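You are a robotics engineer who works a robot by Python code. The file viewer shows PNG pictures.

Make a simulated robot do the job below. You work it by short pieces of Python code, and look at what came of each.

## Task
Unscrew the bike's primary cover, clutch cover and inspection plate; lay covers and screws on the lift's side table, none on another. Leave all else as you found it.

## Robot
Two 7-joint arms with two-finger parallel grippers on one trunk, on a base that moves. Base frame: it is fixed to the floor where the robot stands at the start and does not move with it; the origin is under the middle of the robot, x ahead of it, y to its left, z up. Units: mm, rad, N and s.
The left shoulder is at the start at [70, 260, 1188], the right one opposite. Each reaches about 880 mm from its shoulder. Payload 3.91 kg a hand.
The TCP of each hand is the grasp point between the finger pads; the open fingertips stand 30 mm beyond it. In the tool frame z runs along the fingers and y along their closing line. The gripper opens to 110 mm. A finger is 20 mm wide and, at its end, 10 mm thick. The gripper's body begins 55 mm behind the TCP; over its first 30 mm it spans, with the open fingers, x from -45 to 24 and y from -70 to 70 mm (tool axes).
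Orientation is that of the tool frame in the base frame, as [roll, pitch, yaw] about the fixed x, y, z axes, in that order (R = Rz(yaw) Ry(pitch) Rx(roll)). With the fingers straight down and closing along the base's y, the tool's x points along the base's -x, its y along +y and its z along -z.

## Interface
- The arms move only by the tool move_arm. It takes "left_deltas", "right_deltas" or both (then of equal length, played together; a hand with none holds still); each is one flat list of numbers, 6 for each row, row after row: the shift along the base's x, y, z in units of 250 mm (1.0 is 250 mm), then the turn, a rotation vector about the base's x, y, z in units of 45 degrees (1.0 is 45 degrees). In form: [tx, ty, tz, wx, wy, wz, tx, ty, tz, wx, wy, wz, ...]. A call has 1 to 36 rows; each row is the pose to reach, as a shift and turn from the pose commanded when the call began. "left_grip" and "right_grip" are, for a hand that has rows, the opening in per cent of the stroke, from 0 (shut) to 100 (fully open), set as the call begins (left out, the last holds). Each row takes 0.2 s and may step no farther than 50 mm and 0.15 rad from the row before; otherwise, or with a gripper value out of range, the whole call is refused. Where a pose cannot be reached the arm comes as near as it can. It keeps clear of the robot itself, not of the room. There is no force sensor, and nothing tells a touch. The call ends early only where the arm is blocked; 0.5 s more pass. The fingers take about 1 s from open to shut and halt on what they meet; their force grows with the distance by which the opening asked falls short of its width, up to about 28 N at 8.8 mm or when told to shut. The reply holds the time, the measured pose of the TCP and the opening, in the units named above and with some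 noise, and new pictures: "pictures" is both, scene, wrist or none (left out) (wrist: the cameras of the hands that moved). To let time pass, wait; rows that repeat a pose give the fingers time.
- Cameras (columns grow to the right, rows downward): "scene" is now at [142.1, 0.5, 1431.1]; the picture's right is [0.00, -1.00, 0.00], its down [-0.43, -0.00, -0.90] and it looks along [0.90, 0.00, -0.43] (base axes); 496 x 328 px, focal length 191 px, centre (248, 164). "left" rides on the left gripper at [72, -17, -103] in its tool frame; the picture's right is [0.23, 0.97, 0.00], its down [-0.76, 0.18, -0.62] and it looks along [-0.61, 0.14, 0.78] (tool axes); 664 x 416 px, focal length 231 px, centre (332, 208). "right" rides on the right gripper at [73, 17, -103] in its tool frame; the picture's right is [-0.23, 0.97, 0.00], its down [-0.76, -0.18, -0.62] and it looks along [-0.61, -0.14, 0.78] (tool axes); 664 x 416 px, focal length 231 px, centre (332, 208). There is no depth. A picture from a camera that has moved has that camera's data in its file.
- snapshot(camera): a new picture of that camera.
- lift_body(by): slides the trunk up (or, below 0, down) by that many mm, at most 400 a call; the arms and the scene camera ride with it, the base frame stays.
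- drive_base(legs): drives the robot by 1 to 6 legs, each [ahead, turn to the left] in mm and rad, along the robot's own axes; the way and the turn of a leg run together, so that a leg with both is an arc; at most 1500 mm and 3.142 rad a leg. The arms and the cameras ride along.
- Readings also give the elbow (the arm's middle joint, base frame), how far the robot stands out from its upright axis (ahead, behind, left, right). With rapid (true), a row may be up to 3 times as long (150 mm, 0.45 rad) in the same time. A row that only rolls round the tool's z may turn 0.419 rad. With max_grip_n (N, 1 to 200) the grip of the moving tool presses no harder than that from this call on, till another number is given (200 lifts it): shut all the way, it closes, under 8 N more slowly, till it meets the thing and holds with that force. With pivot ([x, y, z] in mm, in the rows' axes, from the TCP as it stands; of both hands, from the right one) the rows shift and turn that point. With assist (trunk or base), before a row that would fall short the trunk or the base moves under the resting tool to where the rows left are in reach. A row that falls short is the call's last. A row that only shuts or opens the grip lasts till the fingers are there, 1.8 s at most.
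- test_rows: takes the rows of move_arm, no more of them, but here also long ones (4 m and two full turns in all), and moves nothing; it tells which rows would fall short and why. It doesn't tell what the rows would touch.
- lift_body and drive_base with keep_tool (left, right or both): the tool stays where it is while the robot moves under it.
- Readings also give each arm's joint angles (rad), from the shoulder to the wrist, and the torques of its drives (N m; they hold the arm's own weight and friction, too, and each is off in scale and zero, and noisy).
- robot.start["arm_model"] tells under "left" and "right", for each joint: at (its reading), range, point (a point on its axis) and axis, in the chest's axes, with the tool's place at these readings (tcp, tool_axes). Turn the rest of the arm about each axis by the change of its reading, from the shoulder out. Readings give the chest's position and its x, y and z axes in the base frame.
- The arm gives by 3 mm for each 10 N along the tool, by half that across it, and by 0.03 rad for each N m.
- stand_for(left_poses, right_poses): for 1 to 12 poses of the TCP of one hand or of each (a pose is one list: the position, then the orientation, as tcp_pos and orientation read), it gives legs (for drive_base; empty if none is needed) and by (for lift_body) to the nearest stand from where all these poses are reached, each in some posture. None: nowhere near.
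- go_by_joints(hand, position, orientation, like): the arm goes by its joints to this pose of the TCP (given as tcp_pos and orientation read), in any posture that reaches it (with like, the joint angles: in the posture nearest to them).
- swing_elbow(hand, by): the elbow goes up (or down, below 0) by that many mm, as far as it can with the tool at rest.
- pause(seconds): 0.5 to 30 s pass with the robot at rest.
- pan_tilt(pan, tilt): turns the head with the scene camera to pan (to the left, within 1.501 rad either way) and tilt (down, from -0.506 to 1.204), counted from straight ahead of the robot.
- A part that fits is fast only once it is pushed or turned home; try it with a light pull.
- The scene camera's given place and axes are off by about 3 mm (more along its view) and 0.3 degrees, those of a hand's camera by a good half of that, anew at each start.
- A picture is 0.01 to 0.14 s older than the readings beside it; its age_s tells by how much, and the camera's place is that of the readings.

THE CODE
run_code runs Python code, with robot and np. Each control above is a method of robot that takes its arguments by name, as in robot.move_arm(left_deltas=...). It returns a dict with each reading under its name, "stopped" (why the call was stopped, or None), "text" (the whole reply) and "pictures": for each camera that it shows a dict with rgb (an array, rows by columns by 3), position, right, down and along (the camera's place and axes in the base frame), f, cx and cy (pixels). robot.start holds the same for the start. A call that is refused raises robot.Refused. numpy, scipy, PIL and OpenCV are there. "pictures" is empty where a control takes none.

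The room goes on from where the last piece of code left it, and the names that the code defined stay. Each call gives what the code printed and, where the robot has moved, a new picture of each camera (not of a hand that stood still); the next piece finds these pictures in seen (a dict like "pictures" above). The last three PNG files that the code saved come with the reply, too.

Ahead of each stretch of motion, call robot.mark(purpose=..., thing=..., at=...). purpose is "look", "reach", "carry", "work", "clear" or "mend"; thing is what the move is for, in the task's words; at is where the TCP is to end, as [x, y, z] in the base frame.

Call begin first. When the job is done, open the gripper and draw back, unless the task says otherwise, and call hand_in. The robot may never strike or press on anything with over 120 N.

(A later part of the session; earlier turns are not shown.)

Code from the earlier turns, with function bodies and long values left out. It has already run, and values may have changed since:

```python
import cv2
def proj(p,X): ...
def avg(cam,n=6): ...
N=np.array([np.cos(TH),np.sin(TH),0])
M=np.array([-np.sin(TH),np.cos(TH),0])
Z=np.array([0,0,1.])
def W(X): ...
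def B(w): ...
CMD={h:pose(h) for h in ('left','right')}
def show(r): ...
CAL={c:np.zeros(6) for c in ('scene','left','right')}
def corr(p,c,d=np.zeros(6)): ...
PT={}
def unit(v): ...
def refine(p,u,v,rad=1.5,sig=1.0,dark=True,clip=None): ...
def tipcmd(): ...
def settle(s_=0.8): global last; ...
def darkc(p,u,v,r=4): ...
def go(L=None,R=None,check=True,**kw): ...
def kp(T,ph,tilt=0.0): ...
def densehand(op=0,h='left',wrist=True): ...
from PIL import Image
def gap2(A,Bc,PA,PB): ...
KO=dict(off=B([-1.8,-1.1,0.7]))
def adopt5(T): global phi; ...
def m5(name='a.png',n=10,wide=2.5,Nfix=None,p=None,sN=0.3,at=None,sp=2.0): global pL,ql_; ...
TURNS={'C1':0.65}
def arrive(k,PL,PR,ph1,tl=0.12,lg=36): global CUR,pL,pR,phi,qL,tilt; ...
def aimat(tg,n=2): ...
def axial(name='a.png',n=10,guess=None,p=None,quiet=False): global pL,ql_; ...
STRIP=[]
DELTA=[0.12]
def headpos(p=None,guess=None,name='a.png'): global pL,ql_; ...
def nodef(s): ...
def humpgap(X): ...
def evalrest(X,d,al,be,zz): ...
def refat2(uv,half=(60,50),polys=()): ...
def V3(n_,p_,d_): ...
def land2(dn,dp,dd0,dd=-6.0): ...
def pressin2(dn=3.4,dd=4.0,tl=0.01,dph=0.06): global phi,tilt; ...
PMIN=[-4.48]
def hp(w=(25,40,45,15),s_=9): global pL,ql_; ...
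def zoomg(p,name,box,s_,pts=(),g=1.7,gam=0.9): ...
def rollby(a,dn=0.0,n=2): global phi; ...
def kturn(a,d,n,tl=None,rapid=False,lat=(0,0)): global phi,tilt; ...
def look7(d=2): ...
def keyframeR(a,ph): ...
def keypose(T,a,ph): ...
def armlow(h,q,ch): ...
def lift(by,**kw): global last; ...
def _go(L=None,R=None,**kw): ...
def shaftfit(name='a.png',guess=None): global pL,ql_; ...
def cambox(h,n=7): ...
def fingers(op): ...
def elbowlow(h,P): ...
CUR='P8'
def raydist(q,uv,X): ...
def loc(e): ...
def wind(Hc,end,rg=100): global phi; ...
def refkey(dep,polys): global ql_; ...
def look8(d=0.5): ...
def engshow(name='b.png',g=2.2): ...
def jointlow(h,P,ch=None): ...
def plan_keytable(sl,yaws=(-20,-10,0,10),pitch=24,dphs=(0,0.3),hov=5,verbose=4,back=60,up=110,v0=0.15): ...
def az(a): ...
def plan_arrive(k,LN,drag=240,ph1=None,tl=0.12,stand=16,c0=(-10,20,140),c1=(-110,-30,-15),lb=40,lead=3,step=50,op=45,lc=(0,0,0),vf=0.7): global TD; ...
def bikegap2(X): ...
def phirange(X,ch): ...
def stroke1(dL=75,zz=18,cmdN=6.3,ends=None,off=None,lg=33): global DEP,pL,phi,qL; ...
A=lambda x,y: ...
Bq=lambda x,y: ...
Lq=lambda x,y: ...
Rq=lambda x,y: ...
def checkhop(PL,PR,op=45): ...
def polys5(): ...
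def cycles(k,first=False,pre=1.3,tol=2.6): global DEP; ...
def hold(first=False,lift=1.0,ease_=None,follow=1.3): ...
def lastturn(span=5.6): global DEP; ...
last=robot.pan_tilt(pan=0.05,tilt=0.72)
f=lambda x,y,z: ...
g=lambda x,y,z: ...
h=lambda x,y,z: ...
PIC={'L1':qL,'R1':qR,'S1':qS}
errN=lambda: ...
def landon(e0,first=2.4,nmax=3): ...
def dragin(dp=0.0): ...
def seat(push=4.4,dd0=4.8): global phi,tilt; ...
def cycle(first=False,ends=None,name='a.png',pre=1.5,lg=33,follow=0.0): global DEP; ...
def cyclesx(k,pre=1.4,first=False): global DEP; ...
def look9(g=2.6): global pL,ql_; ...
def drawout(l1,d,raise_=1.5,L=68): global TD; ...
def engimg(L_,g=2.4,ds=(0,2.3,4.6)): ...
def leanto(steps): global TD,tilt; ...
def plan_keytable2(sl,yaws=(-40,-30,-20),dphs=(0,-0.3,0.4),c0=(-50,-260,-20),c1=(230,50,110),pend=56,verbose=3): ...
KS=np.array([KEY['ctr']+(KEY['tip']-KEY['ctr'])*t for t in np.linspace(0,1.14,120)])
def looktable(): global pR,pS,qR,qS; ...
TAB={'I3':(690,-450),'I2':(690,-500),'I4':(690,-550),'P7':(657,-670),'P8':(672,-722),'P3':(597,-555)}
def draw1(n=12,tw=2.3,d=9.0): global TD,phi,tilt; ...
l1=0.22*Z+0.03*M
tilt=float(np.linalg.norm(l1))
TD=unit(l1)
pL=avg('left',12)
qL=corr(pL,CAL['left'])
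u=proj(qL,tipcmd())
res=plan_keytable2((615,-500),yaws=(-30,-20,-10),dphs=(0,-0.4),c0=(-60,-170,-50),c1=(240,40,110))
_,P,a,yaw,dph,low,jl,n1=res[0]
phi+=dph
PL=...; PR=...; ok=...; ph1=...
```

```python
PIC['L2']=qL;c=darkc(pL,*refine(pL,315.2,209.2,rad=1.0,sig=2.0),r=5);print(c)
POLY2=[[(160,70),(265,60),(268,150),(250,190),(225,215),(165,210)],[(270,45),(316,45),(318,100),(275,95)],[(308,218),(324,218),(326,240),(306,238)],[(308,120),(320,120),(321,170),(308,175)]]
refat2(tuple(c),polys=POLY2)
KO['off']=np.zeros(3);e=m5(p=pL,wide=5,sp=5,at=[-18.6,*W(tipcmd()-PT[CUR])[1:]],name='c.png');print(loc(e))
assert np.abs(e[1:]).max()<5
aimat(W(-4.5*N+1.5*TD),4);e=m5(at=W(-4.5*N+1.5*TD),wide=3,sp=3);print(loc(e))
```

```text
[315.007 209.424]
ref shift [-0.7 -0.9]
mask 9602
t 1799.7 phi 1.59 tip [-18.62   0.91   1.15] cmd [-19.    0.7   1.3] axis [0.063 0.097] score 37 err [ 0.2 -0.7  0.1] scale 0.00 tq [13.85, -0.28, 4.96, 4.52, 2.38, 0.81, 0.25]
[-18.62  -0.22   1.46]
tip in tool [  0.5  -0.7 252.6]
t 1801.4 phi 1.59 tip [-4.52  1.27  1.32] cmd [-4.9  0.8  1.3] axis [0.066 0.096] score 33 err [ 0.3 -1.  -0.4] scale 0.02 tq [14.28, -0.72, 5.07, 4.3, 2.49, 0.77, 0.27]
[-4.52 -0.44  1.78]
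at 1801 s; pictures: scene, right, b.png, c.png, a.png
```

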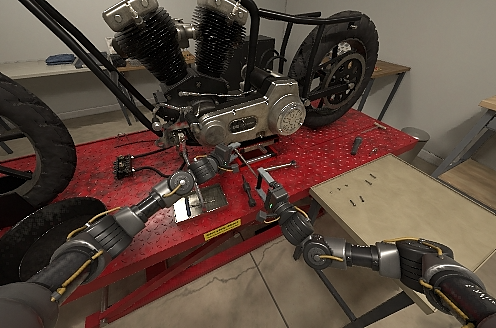

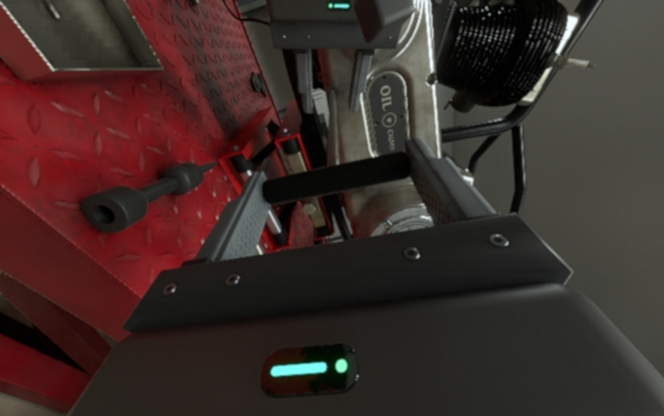

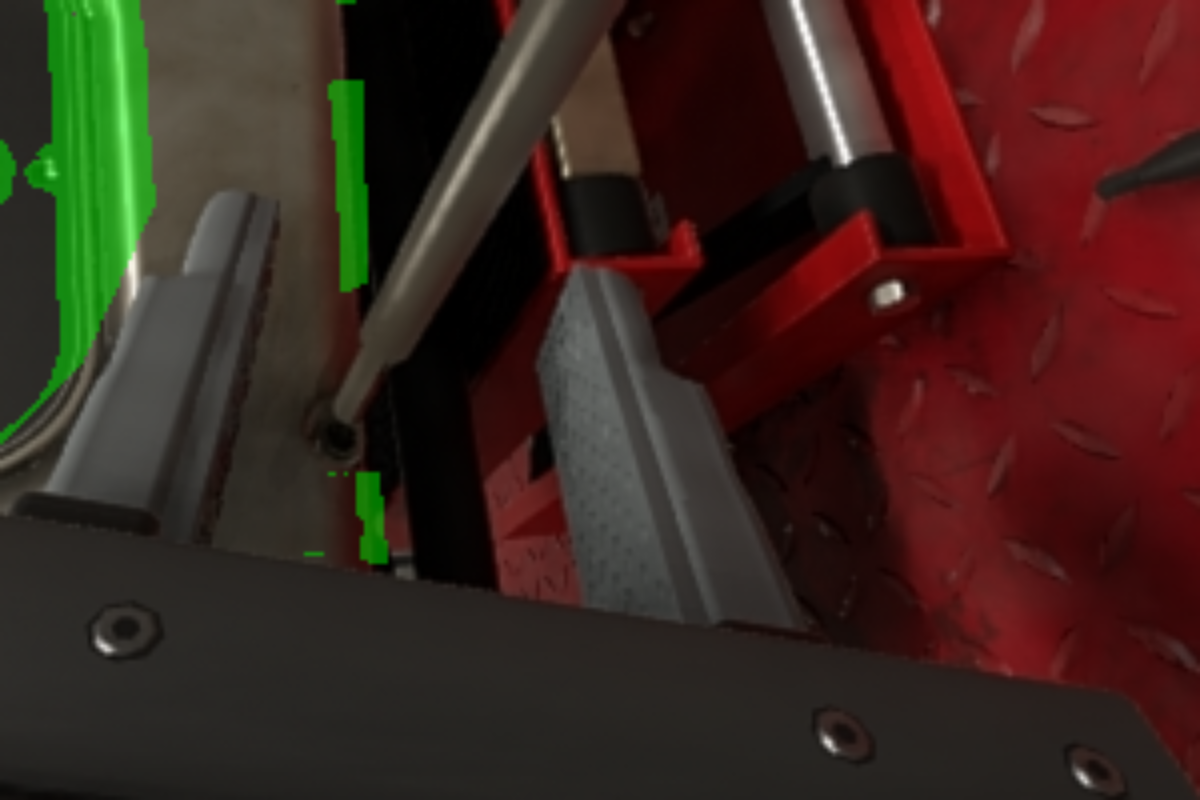

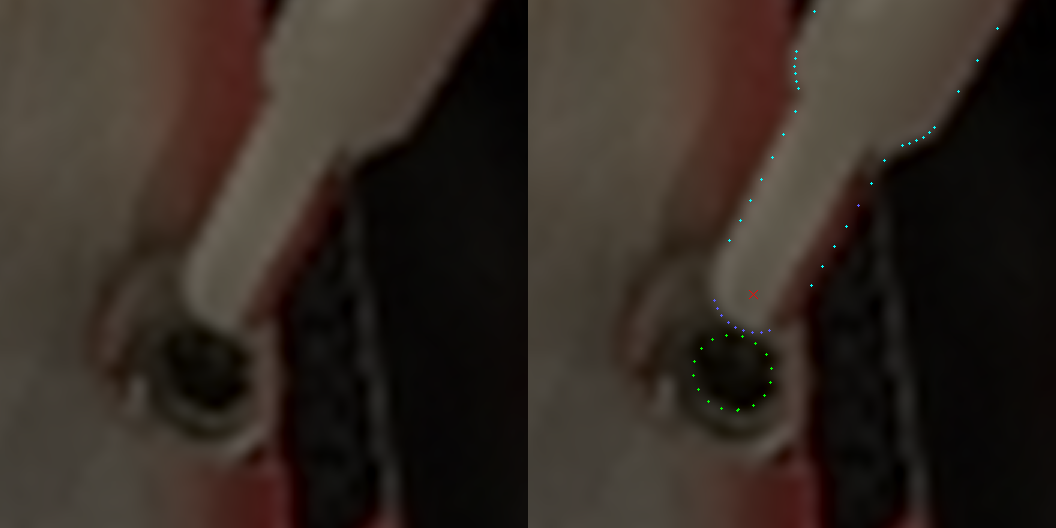

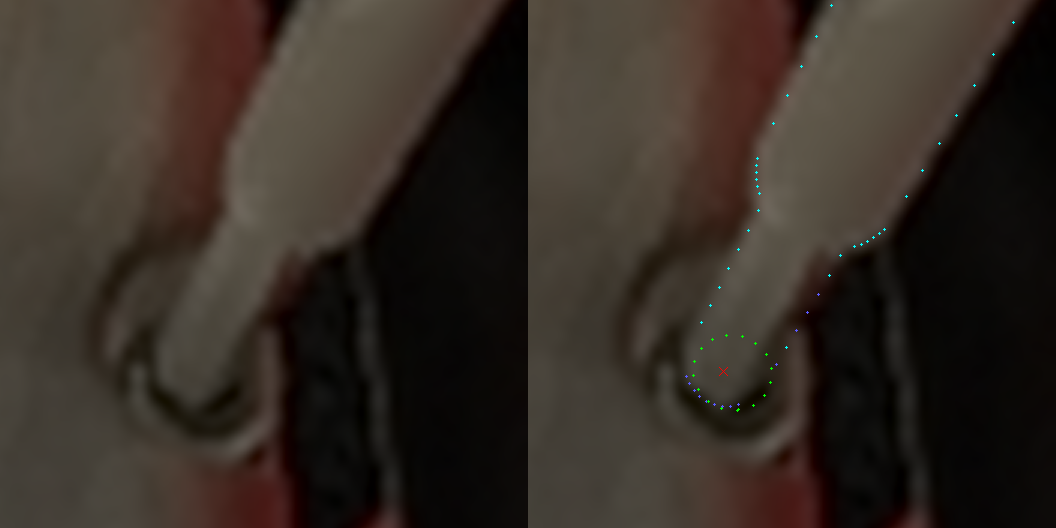

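```python
robot.mark(purpose='work',thing='primary cover screw',at=[float(x) for x in kp(PT[CUR],0.0)[0]])
KO['off']=np.zeros(3)
T0=tipcmd();go(R=[kp(T0+V3(*d),phi,tilt) for d in ([1.4,0,0],[4.0,0.1,-0.1],[5.6,0.1,-0.1])],quiet=True);settle(0.5);print('err',errN().round(1))
if errN()<-0.7 or landon(0.2,first=1.4):
    e=m5(at=W(1.5*TD+0.3*N),wide=2,sp=3,name='b.png');print(loc(e));e=dragin(-0.5*(loc(e)[1]+0.3))
```

```text
err -3.1
t 1802.8 phi 1.59 tip [0.27 0.62 1.71] cmd [0.7 0.6 1.3] axis [0.061 0.103] score 37 err [-3.1 -1.2  1. ] scale -0.57 tq [15.39, -1.99, 6.02, 3.74, 2.35, 0.61, 0.26]
[0.27 0.32 1.79]
t 1804.4 phi 1.59 tip [0.78 0.48 0.93] cmd [ 1.  -2.4 -4.6] axis [0.076 0.119] score 35 err [-2.   0.6  1.5] scale -0.52 tq [14.5, -1.0, 5.2, 3.15, 1.96, 0.11, 0.28]
[0.78 0.05 1.05]
at 1804 s; pictures: scene, right, b.png, a.png
```

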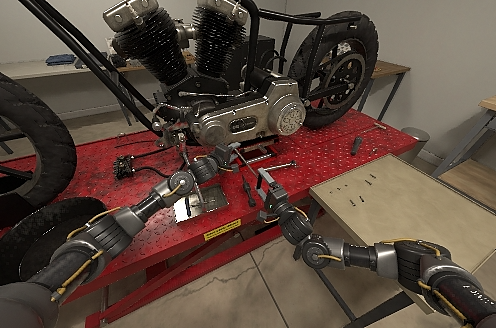

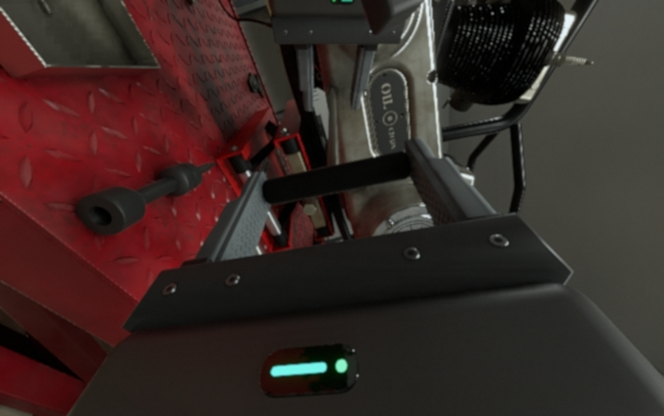

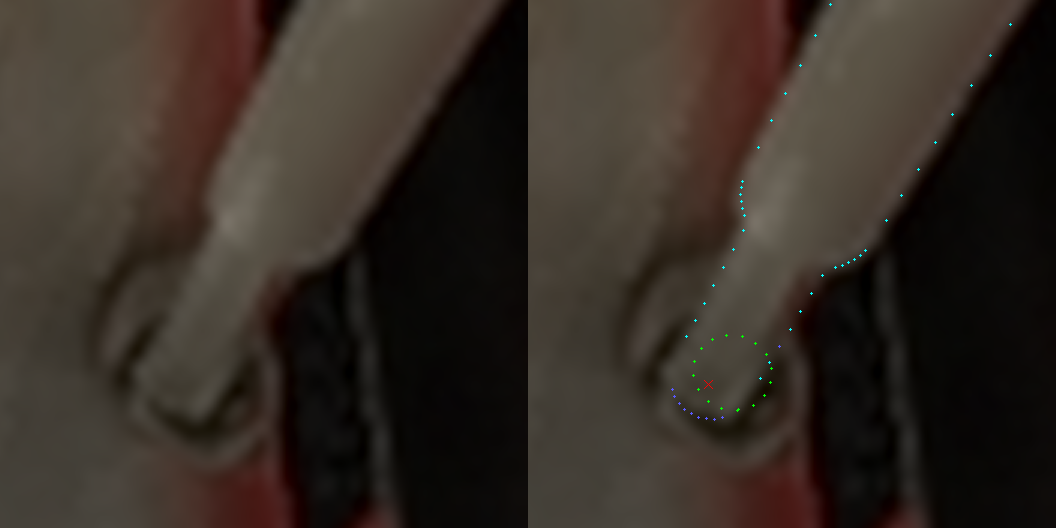

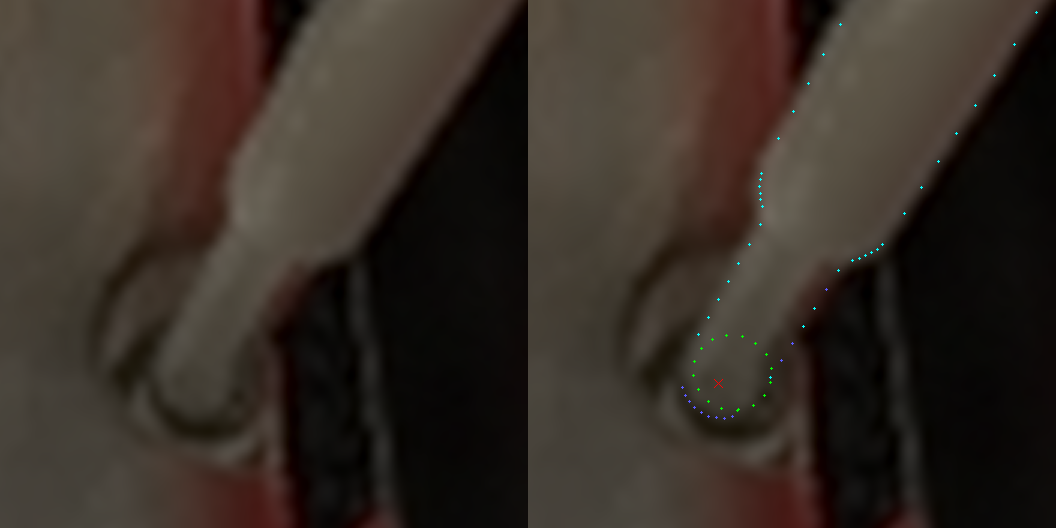

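```python
T0=tipcmd();go(R=[kp(T0+V3(*d),phi,tilt) for d in ([-0.7,0,-0.4],[-1.1,0,-0.8])],quiet=True);settle(0.5);e=m5(at=[0.8,0.4,0.4],wide=4,sp=4,name='b.png');print(loc(e))
if -0.8<loc(e)[2]<0.9: e=seat(5.4,5.5)
```

```text
t 1806.4 phi 1.59 tip [ 0.77  0.49 -0.52] cmd [-0.1 -2.8 -5.3] axis [0.076 0.119] score 33 err [ 0.3 -0.7 -0.7] scale -0.20 tq [12.8, -0.39, 4.05, 3.41, 1.71, 0.02, 0.26]
[ 0.77 -0.69 -0.2 ]
t 1808.3 phi 1.56 tip [ 4.47  0.58 -0.69] cmd [ 5.3 -0.1 -0.5] axis [0.002 0.   ] score 41 err [-3.4 -0.3 -2.6] scale -0.37 tq [14.25, -2.5, 5.05, 3.97, 1.41, 0.88, 0.28]
[ 4.47 -0.85 -0.31]
shaft in left tool [ 0.  -2.8 15.2] [-0.848 -0.003  0.53 ] tip is 61 ahead
at 1808 s; pictures: scene, right, b.png, a.png
```

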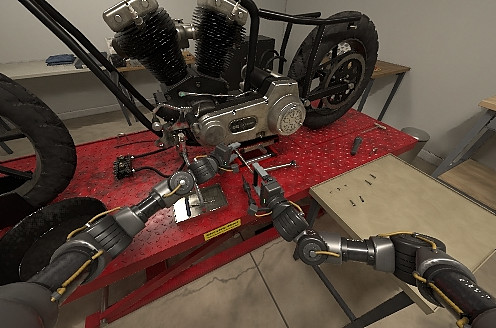

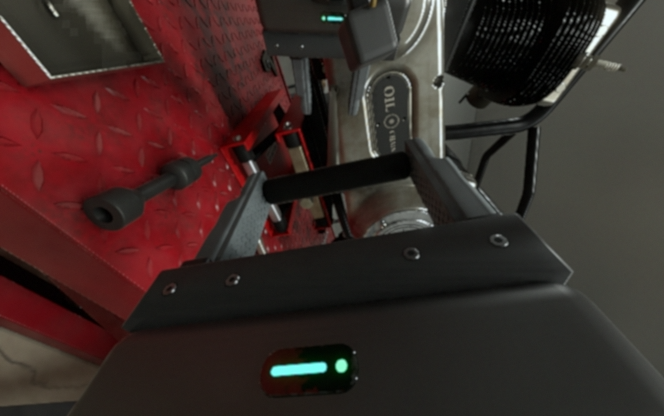

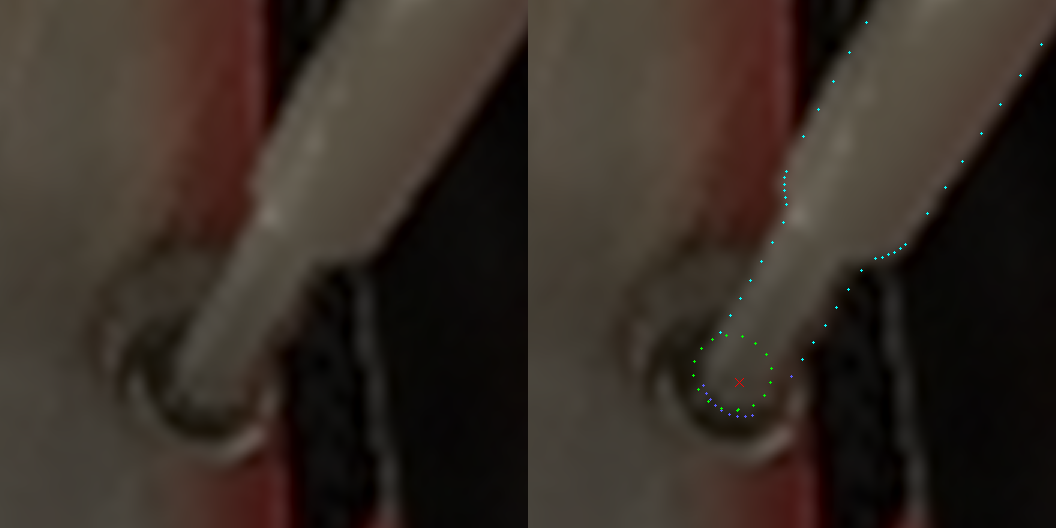

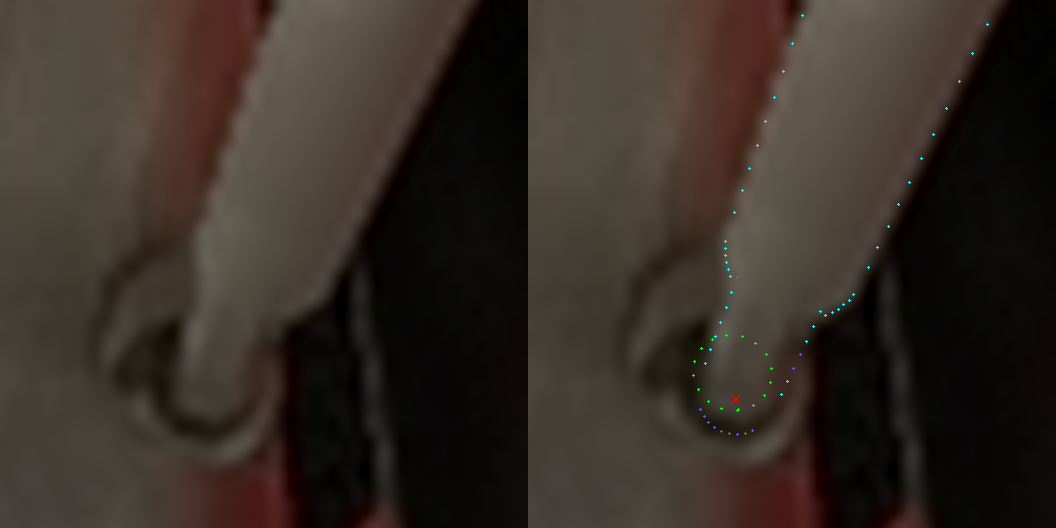

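```python
adopt5(tipcmd()+B([2.4,0.4,0.0]));DEP=4.4;PMIN[0]=-3.78
stroke1(dL=69,cmdN=6.6,ends=(-3.75,-3.7,-3.6,-3.5))
```

```text
tip in tool [  0.9  -0.7 255. ]
left moves [-8.1  1.5  3.3] gap 38.0
-3.75 {'n': 18, 'err': np.float64(0.0), 'marg': np.float64(0.0), 'travel': np.float64(5.1), 'maxstep': np.float64(0.33), 'q': array([ 1.41,  0.14, -2.57,  1.72,  1.41, -0.94, -2.67])} [32, 24, 15, 12, 12, 17, 30, 43, 52, 38, 27, 18, 14, 13, 13, 24, 32, 36] [959. 901.]
t=1812.8 stopped=None
 left W=[912.4 -63.7 940.3] err=[ 1.7  1.4 -0.5] rot=[ 0.003  0.    -0.001] grip=36.9 q=[ 0.8   0.39 -0.89  1.45 -0.12 -0.47  2.29]
 right W=[732.7 -79.6 936. ] err=[-2.6  0.  -1.5] rot=[-0.004  0.004  0.001] grip=89.2 q=[ 1.23  0.3  -2.21  1.76  1.17 -0.78 -2.84]
 bar [-1.9 -1.9 21.9] turn -0.002 score 35;[319.396 211.535]
at 1813 s; pictures: scene, right, left, b.png, c.png, a.png
```

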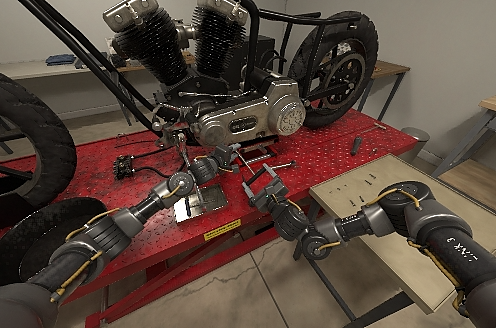

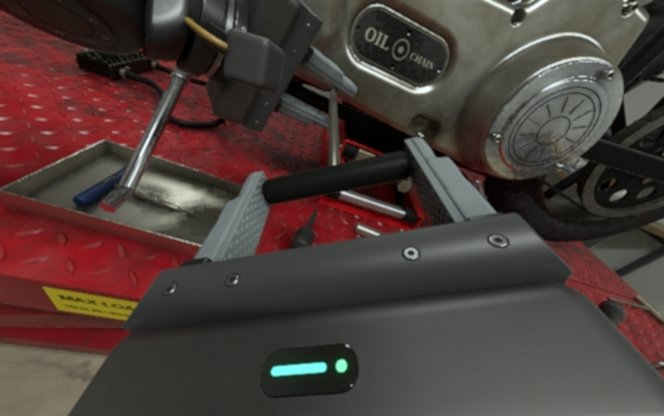

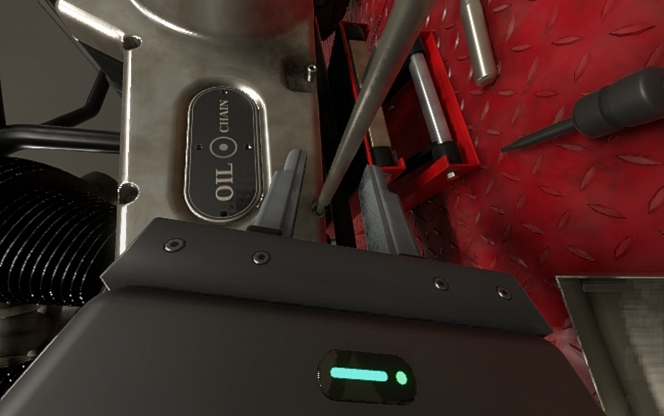

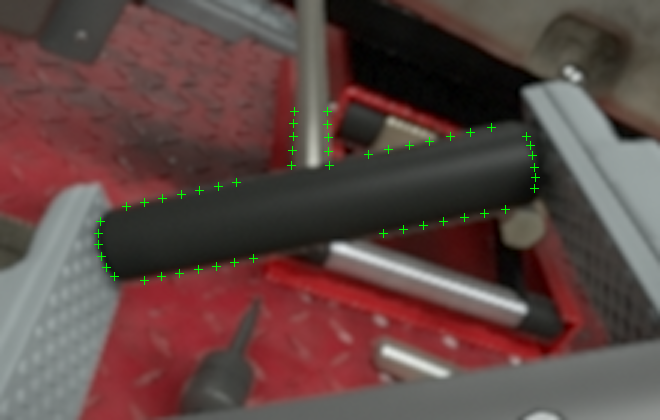

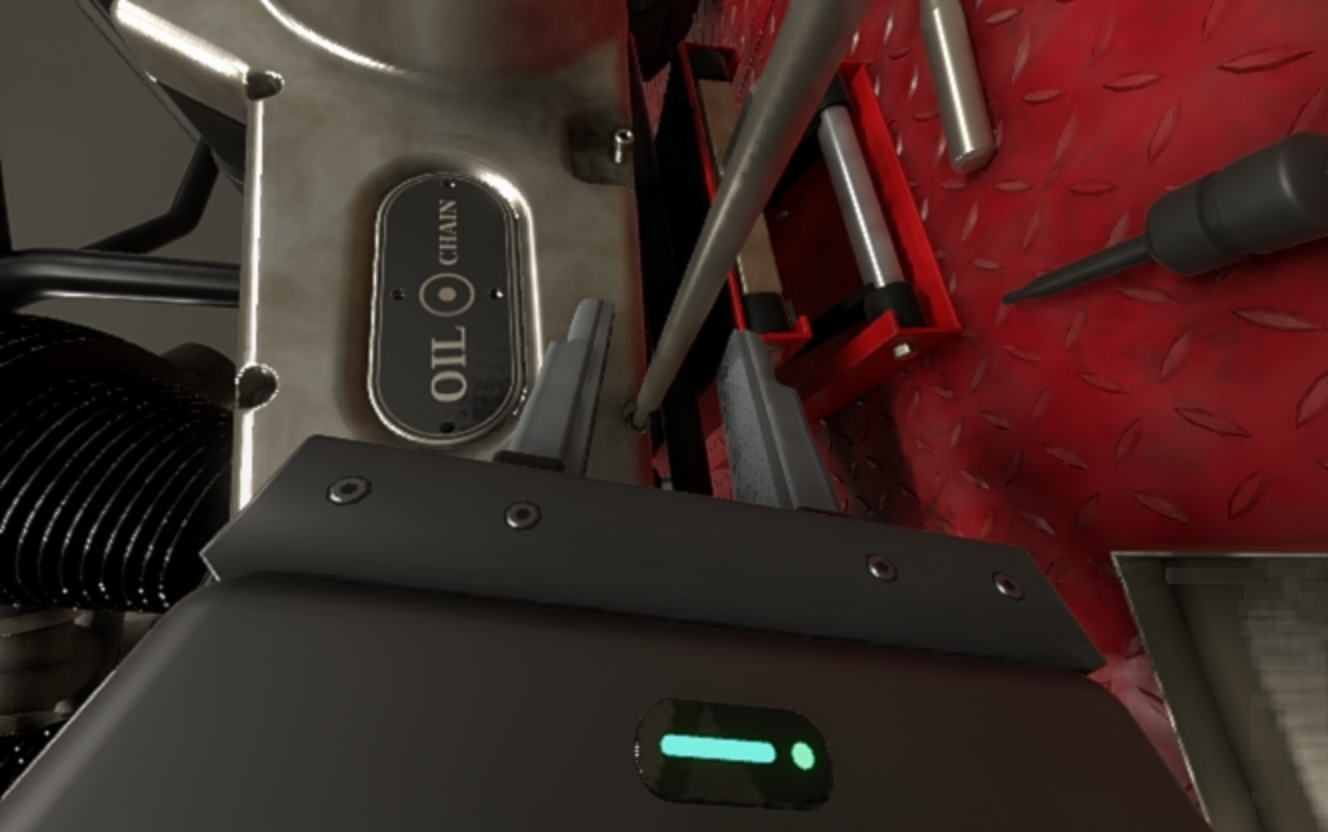

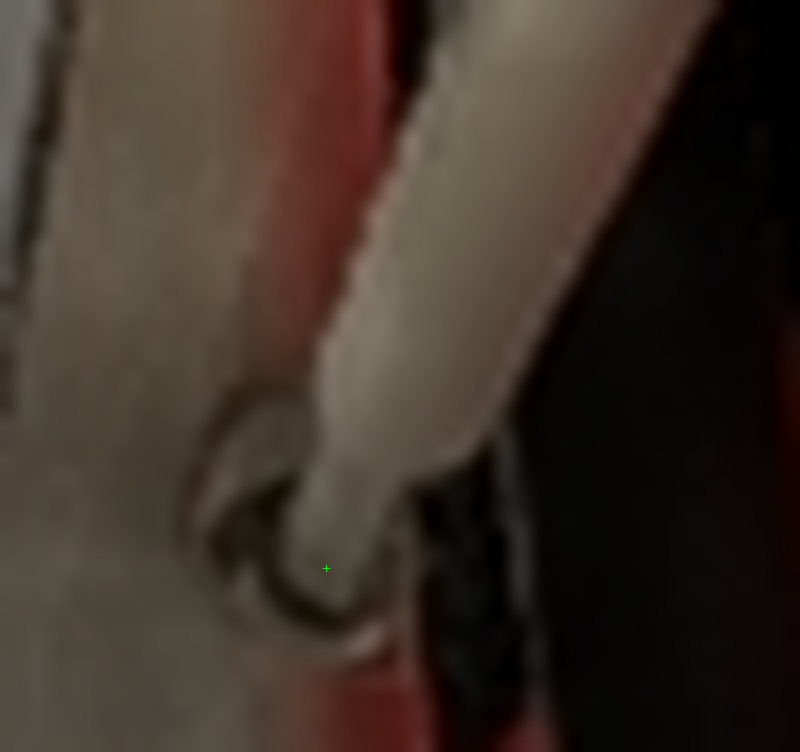

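```python
POLY2b=[[(172,75),(272,65),(274,150),(255,190),(232,215),(178,212)],[(275,50),(320,50),(322,100),(280,97)],[(312,220),(328,220),(330,240),(310,238)],[(310,120),(322,120),(322,160),(312,165)]]
refat2((319.5,211.3),polys=POLY2b);DEP=axial(guess=3.3,p=pL);D0=3.3;T00=TURNS[CUR];DELTA[0]=0.0
cyclesx(4,first=True)
```

```text
ref shift [ 0.1 -0.2]
mask 8936
t 1812.8 turns 0.85 tip [2.74 0.02 0.43] score 46 cmdN 5.6 errR [-2.6  0.  -1.5] grips 36.9 89.2
shaft in left tool [ 0.   0.7 17.4] [-0.848 -0.     0.529] tip is 65 ahead
 bar [-3.7 -4.5 19.4] turn 0.012 score 38; sag [ 0.7 -4.6] bar [-0.3 -0.8 20.4] turn -0.007 score 36;grip 89.3 tip in tool [  3.4   3.1 252.6] [  2.6   2.6 253.9]
t 1826.0 turns 1.85 tip [ 1.59 -0.17  3.8 ] score 47 cmdN 4.1 errR [-2.3 -1.6  0.2] grips 36.6 89.3
phi -3.78 [ 1.26  0.3  -2.24  1.77  1.16 -0.8  -2.83]
expected 2.0 arm 1.8
 bar [-3.7 -5.  18.4] turn 0.019 score 38; sag [ 0.9 -4.8] bar [ 4.1  1.7 17. ] turn -0.017 score 37;grip 89.2 tip in tool [ -0.7   0.9 252.6] [  0.7   2.4 252.4]
t 1839.7 turns 2.86 tip [ 0.98 -0.1   0.54] score 49 cmdN 2.8 errR [-1.4  0.6  0.5] grips 36.5 89.2
phi -3.78 [ 1.26  0.29 -2.25  1.76  1.19 -0.78 -2.84]
expected 0.8 arm 1.5
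 bar [ 0.9  1.8 16.5] turn -0.015 score 38; sag [-1.9  2.6] bar [-2.2 -2.6 20. ] turn -0.013 score 35;grip 89.5 tip in tool [ -0.9  -3.1 252.6] [ -3.   -3.5 253.9]
t 1854.3 turns 3.85 tip [ 0.73 -0.1   0.65] score 44 cmdN 1.6 errR [-3.1 -0.3  1.1] grips 36.2 89.5
phi -3.78 [ 1.21  0.3  -2.18  1.77  1.19 -0.77 -2.91]
expected -0.5 arm -1.5
 bar [-3.8 -4.1 18.4] turn 0.020 score 38; sag [ 1.3 -2.9] bar [ 1.6  0.4 18.5] turn 0.011 score 38;grip 89.2 tip in tool [  1.6   2.8 252.6] [  1.6   2.5 253.3]
t 1868.0 turns 4.86 tip [-2.24  0.05 -0.49] score 46 cmdN 0.3 errR [-2.7 -0.2 -0.5] grips 36.4 89.2
phi -3.78 [ 1.25  0.3  -2.25  1.77  1.2  -0.78 -2.85]
expected -1.7 arm -2.3
at 1868 s; pictures: scene, right, b.png, a.png
```

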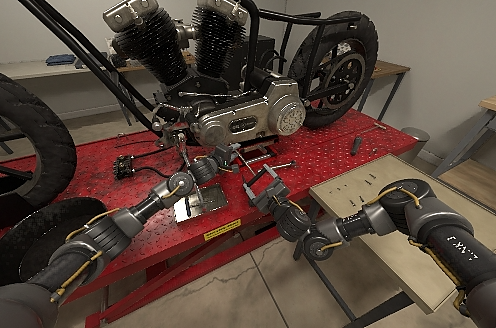

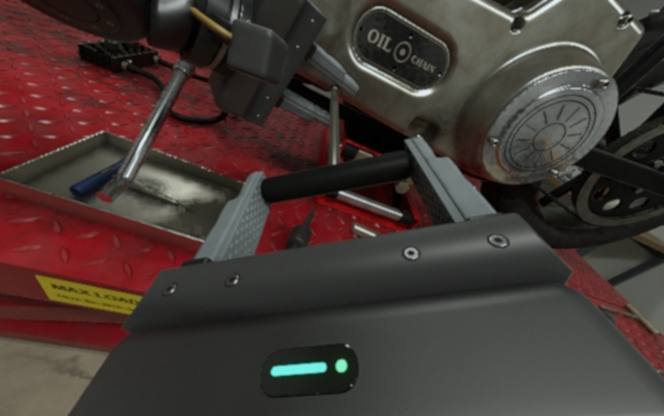

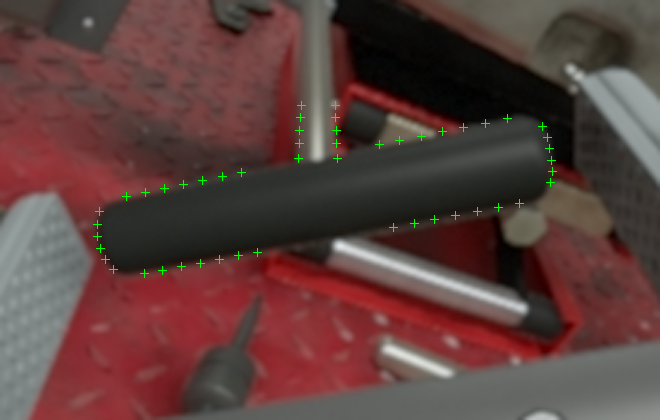

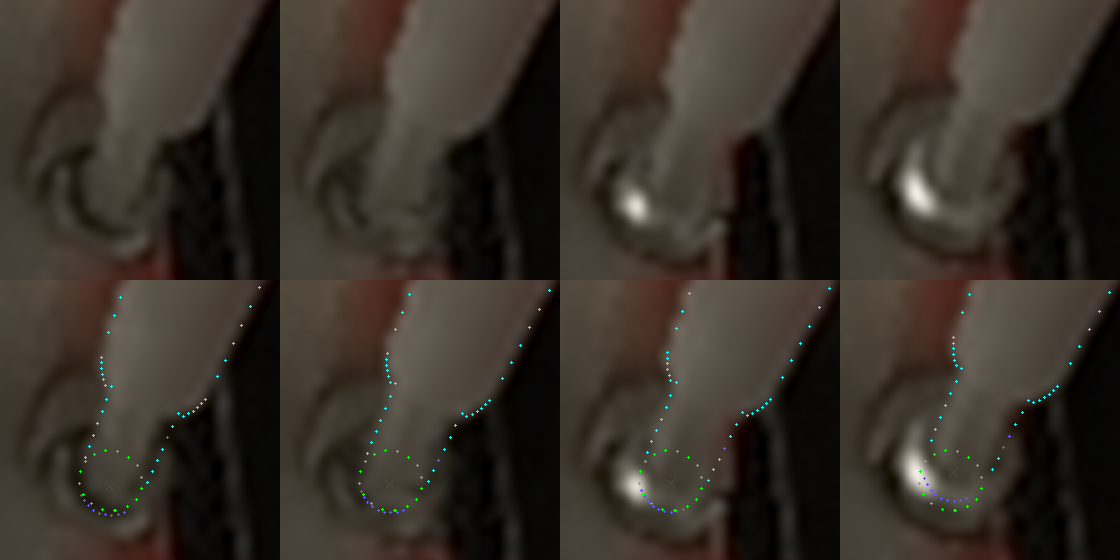

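```python
cyclesx(2,pre=1.4);cyclesx(1,pre=1.1);lastturn(2.7);STRIP.clear();look9(2.4);draw1()
```

```text
bar [-0.6 -3.3 20.3] turn 0.013 score 35; sag [ 0.3 -3. ] bar [ 1.7  0.7 17.9] turn -0.008 score 38;grip 89.5 tip in tool [  2.2   2.  252.6] [  1.8   0.9 252.4]
t 1880.6 turns 5.86 tip [-4.29 -0.29 -0.08] score 48 cmdN -0.9 errR [-2.  -0.6 -1.3] grips 36.3 89.5
phi -3.78 [ 1.21  0.32 -2.19  1.77  1.17 -0.76 -2.88]
expected -3.0 arm -2.9
 bar [ 0.2  0.4 17.7] turn -0.011 score 35; sag [-2.3 -0.1] bar [ 1.   0.3 17. ] turn -0.011 score 38;grip 89.1 tip in tool [  1.5  -1.7 252.6] [  1.8  -1.9 252.6]
t 1894.0 turns 6.86 tip [-4.23 -0.1  -0.36] score 47 cmdN -2.2 errR [-2.  -0.3 -0.4] grips 36.6 89.1
phi -3.78 [ 1.19  0.32 -2.17  1.78  1.18 -0.76 -2.92]
expected -4.2 arm -4.2
 bar [ 0.4 -0.9 15.7] turn -0.008 score 37; sag [-0.7 -0.2] bar [-0.3 -1.3 18.2] turn -0.002 score 36;grip 89.4 tip in tool [  0.6  -0.4 252.6] [  1.4   0.1 253. ]
t 1906.3 turns 7.86 tip [-5.17 -0.07  0.35] score 46 cmdN -3.7 errR [-1.1 -0.4 -0.5] grips 36.7 89.4
phi -3.78 [ 1.21  0.32 -2.18  1.79  1.18 -0.77 -2.91]
expected -5.5 arm -4.9
 bar [-0.8  0.8 15.9] turn 0.007 score 38; sag [-2.   0.9] bar [-0.5 -1.3 20.1] turn -0.001 score 36;grip 89.3 tip in tool [  0.4  -2.1 252.6] [  0.6  -2.9 252.8]
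 bar [-0.  -1.9 18.8] turn -0.003 score 36;0.28
phi -0.44 tip [-5.9  0.   0. ] tq7 0.29 grip 89.3 err [-0.6 -0.1  0.4] [0.    0.002 0.003]
t 1919.8 turns 8.32 tip [-7.88  0.26 -3.2 ] score 47 cmdN -5.9 errR [-0.6 -0.1  0.4] grips 36.5 89.3
tip cmd [-5.9  0.   0. ] err [-0.6 -0.1  0.4]
tip cmd [-14.9   0.   -2.4] err [-0.5 -0.5 -0.3]
t 1923.4 phi -2.74 tip [-15.38  -0.16  -2.62] cmd [-14.9   0.   -2.4] axis [0.    0.108] score 40 err [-0.5 -0.5 -0.3] scale -0.38 tq [14.67, -1.4, 4.82, 2.84, 2.37, 0.79, 0.28]
at 1923 s; pictures: scene, right, a.png, b.png, c.png
```

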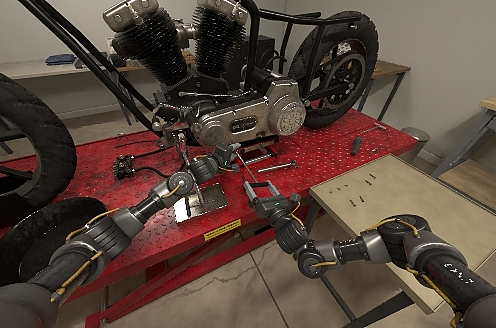

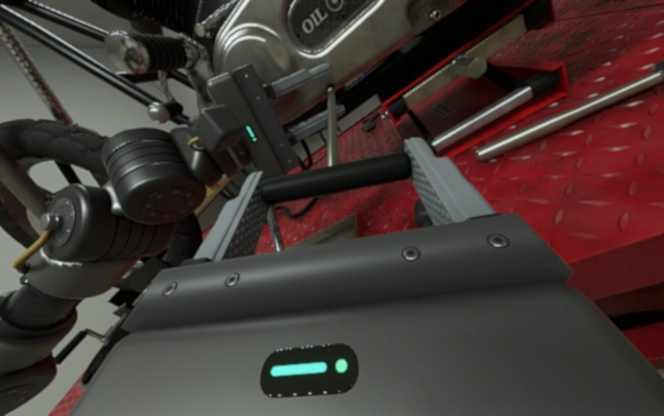

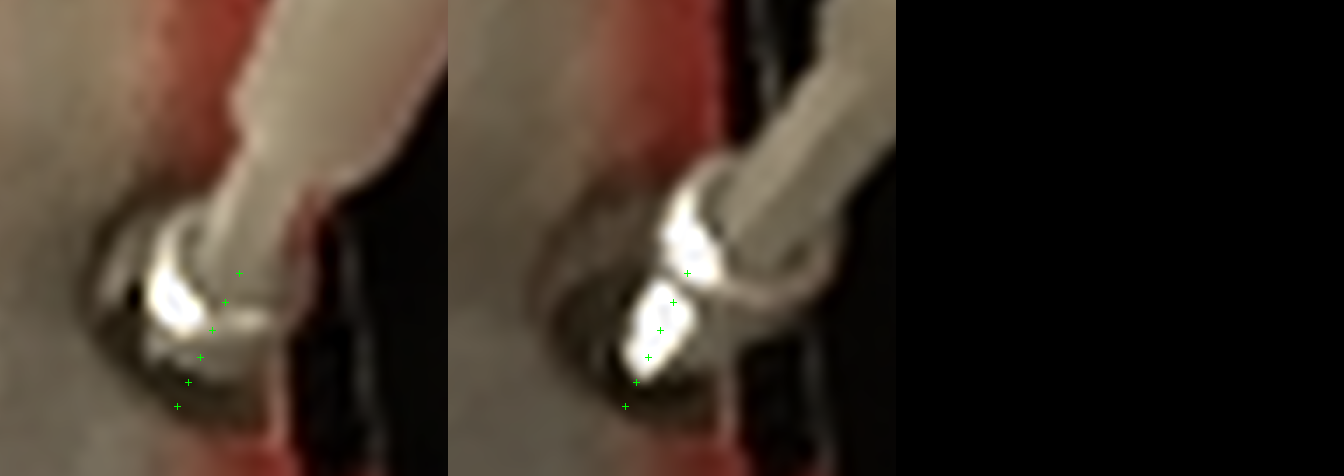

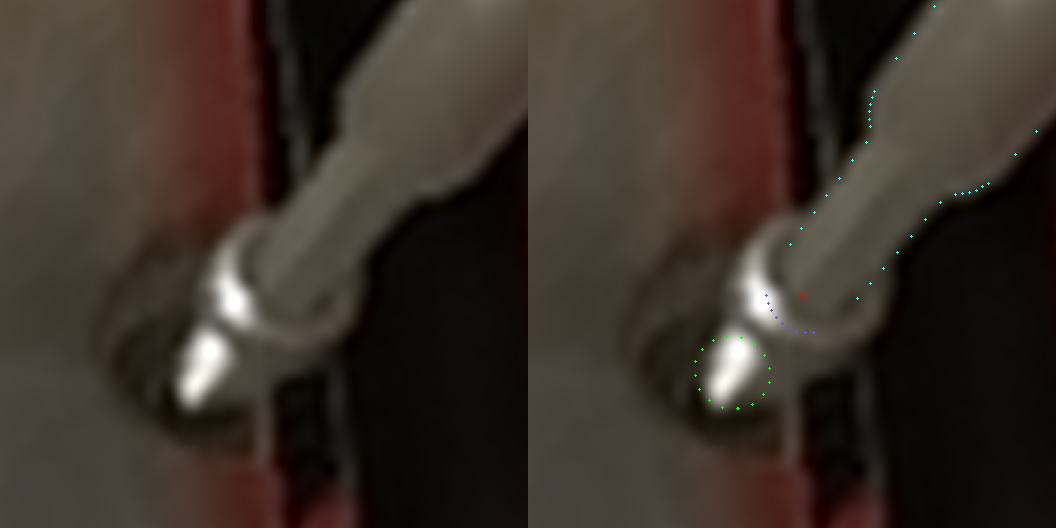

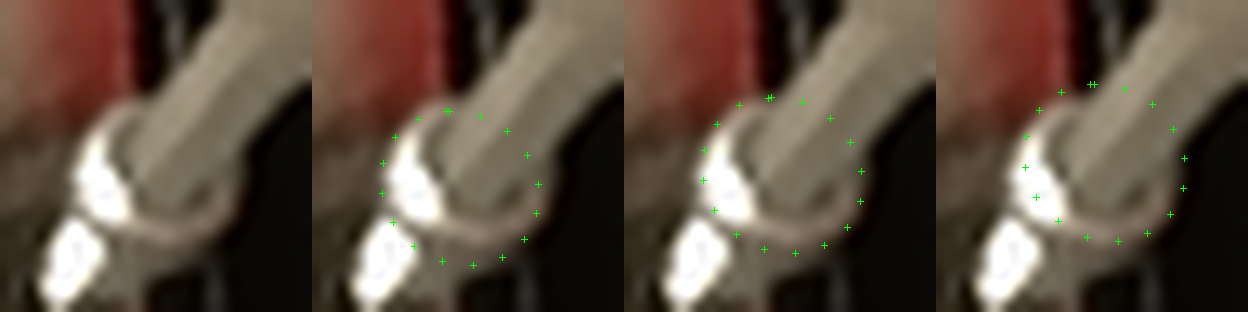

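```python
l1=0.21*Z+0.03*M;P=drawout(l1,[-1,-0.02,-0.10],raise_=0.0,L=74)
go(L=[CMD['left']],R=P,lg=74,quiet=True);tilt=float(np.linalg.norm(l1));TD=unit(l1);settle(0.5)
pL=avg('left',12);qL=corr(pL,CAL['left']);PIC['L3']=qL;u=proj(qL,tipcmd());zoomg(pL,'b.png',(int(u[0])-55,int(u[1])-40,int(u[0])+45,int(u[1])+60),7,pts=[u],g=1.7)
res=plan_keytable2((615,-440),yaws=(-30,-20,-10),dphs=(0,-0.4),c0=(-40,-170,20),c1=(240,-10,130));P=res[0][1];print(gap2(densehand(82,'left'),KS,[CMD['left']],P[:7]),[round(bikegap2(W(p+KS@R.T)).min()) for p,R in P[:14]])
```

```text
True [31, 29, 27, 27, 27, 28, 29, 31, 32, 33, 34, 34] [39, 45, 51, 56, 59, 64, 72, 83, 94, 104, 111, 114] [949. 804.] {'n': 12, 'err': np.float64(0.0), 'marg': np.float64(0.08), 'travel': np.float64(0.6), 'maxstep': np.float64(0.07), 'q': array([ 0.87,  0.4 , -2.11,  1.7 ,  1.39, -0.3 , -2.05])}
({'n': 25, 'err': np.float64(0.0), 'marg': np.float64(0.29), 'travel': np.float64(3.7), 'maxstep': np.float64(0.26), 'q': array([ 1.54,  1.32, -1.56,  2.02, -1.  , -0.22, -1.27])}, -10, -0.4, 63, array([928., 814.]), 15)
({'n': 25, 'err': np.float64(0.0), 'marg': np.float64(0.29), 'travel': np.float64(3.8), 'maxstep': np.float64(0.26), 'q': array([ 1.51,  1.32, -1.52,  2.02, -1.01, -0.21, -0.88])}, -10, 0, 63, array([928., 814.]), 15)
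({'n': 24, 'err': np.float64(0.0), 'marg': np.float64(0.21), 'travel': np.float64(4.2), 'maxstep': np.float64(0.39), 'q': array([ 1.57,  1.25, -1.58,  2.14, -1.1 , -0.39, -0.54])}, -20, 0, 63, array([928., 814.]), 14)
[(890, -91, 928, -12), (878, -112, 930, -11), (861, -145, 930, -9), (847, -182, 929, -7), (840, -222, 923, -5), (839, -265, 914, -3), (827, -306, 901, -1), (805, -342, 884, 2), (779, -372, 865, 3), (752, -395, 846, 3), (716, -414, 822, 7), (676, -428, 797, 13), (633, -434, 771, 18), (602, -435, 754, 22), (586, -435, 745, 24), (587, -435, 745, 26), (588, -435, 746, 31), (589, -435, 747, 35), (591, -436, 747, 40), (593, -436, 749, 45), (594, -436, 751, 49), (596, -437, 752, 54), (597, -437, 753, 56), (597, -437, 751, 56), (595, -437, 751, 56)]
[37, 43, 65, 99, 139, 183, 228] [53, 66, 83, 96, 85, 67, 73, 99, 102, 83, 58, 29, 0, -19]
at 1927 s; pictures: scene, right, left, b.png
```

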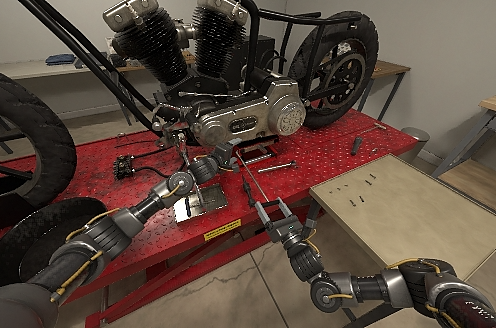

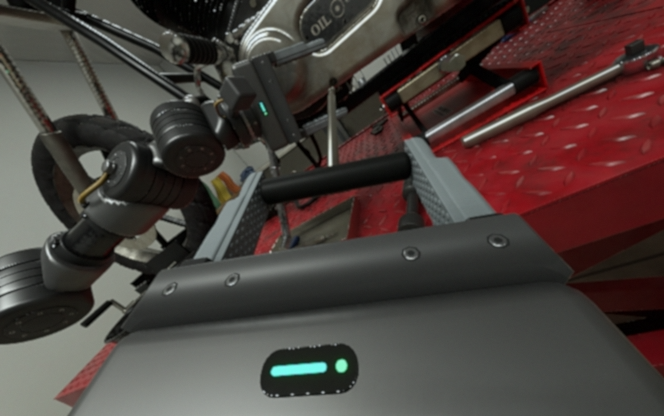

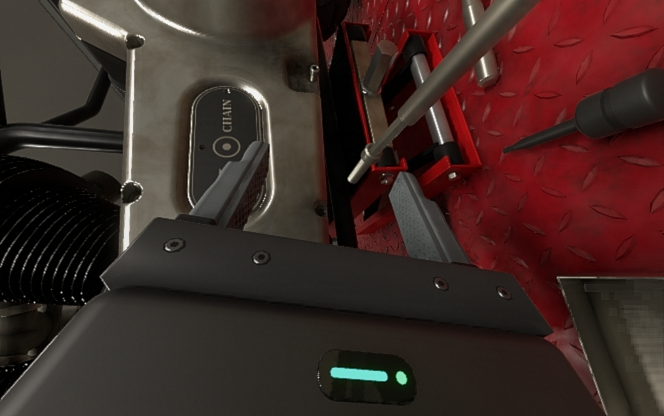

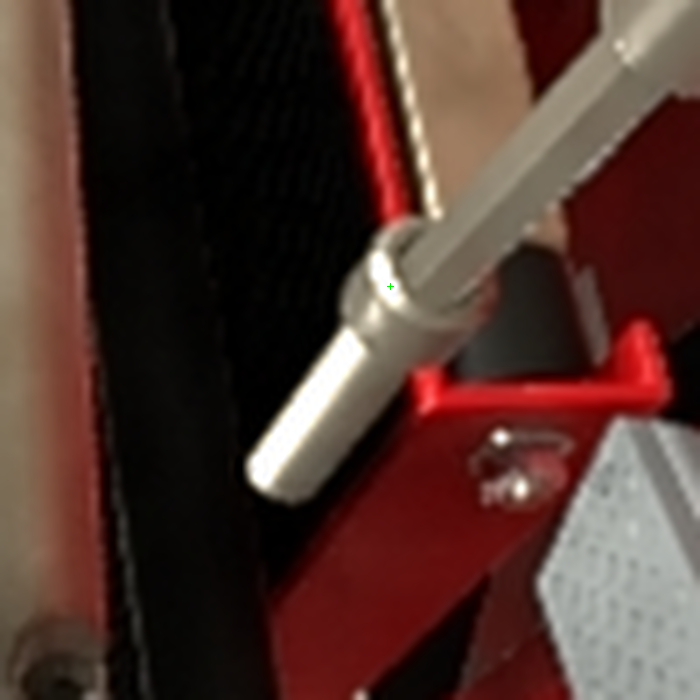

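```python
_,P,a,yaw,dph,low,jl,n1=res[0]
robot.mark(purpose='carry',thing='primary cover screw, on the key, to the side table',at=[float(x) for x in P[-1][0]])
go(R=P,quiet=True);phi+=dph;settle(0.5);show(last);looktable();TAB['P2']=(597,-437)
ims=[]
for k in ('L2','L3'):
    q=PIC[k];u=proj(q,B([1158,-341.5,730]));print(u);ims.append(zoomg(q,None,(int(u[0])-20,int(u[1])-20,int(u[0])+20,int(u[1])+20),14,pts=[u],g=4))
Image.fromarray(np.hstack(ims)).save('a.png')
```

```text
t=1932.7 stopped=None
 left W=[912.9 -64.  943.2] err=[ 2.3  1.5 -0.3] rot=[-0.002  0.007  0.001] grip=81.9 q=[ 0.8   0.38 -0.87  1.46 -0.13 -0.48  2.29]
 right W=[ 454.8 -412.5  960.8] err=[-1.9 -0.3  0. ] rot=[ 0.003 -0.002 -0.002] grip=89.3 q=[ 1.54  1.33 -1.56  2.03 -1.   -0.22 -1.27]
[389.372 107.345]
[390.799 109.632]
at 1933 s; pictures: scene, right, b.png, c.png, a.png
```

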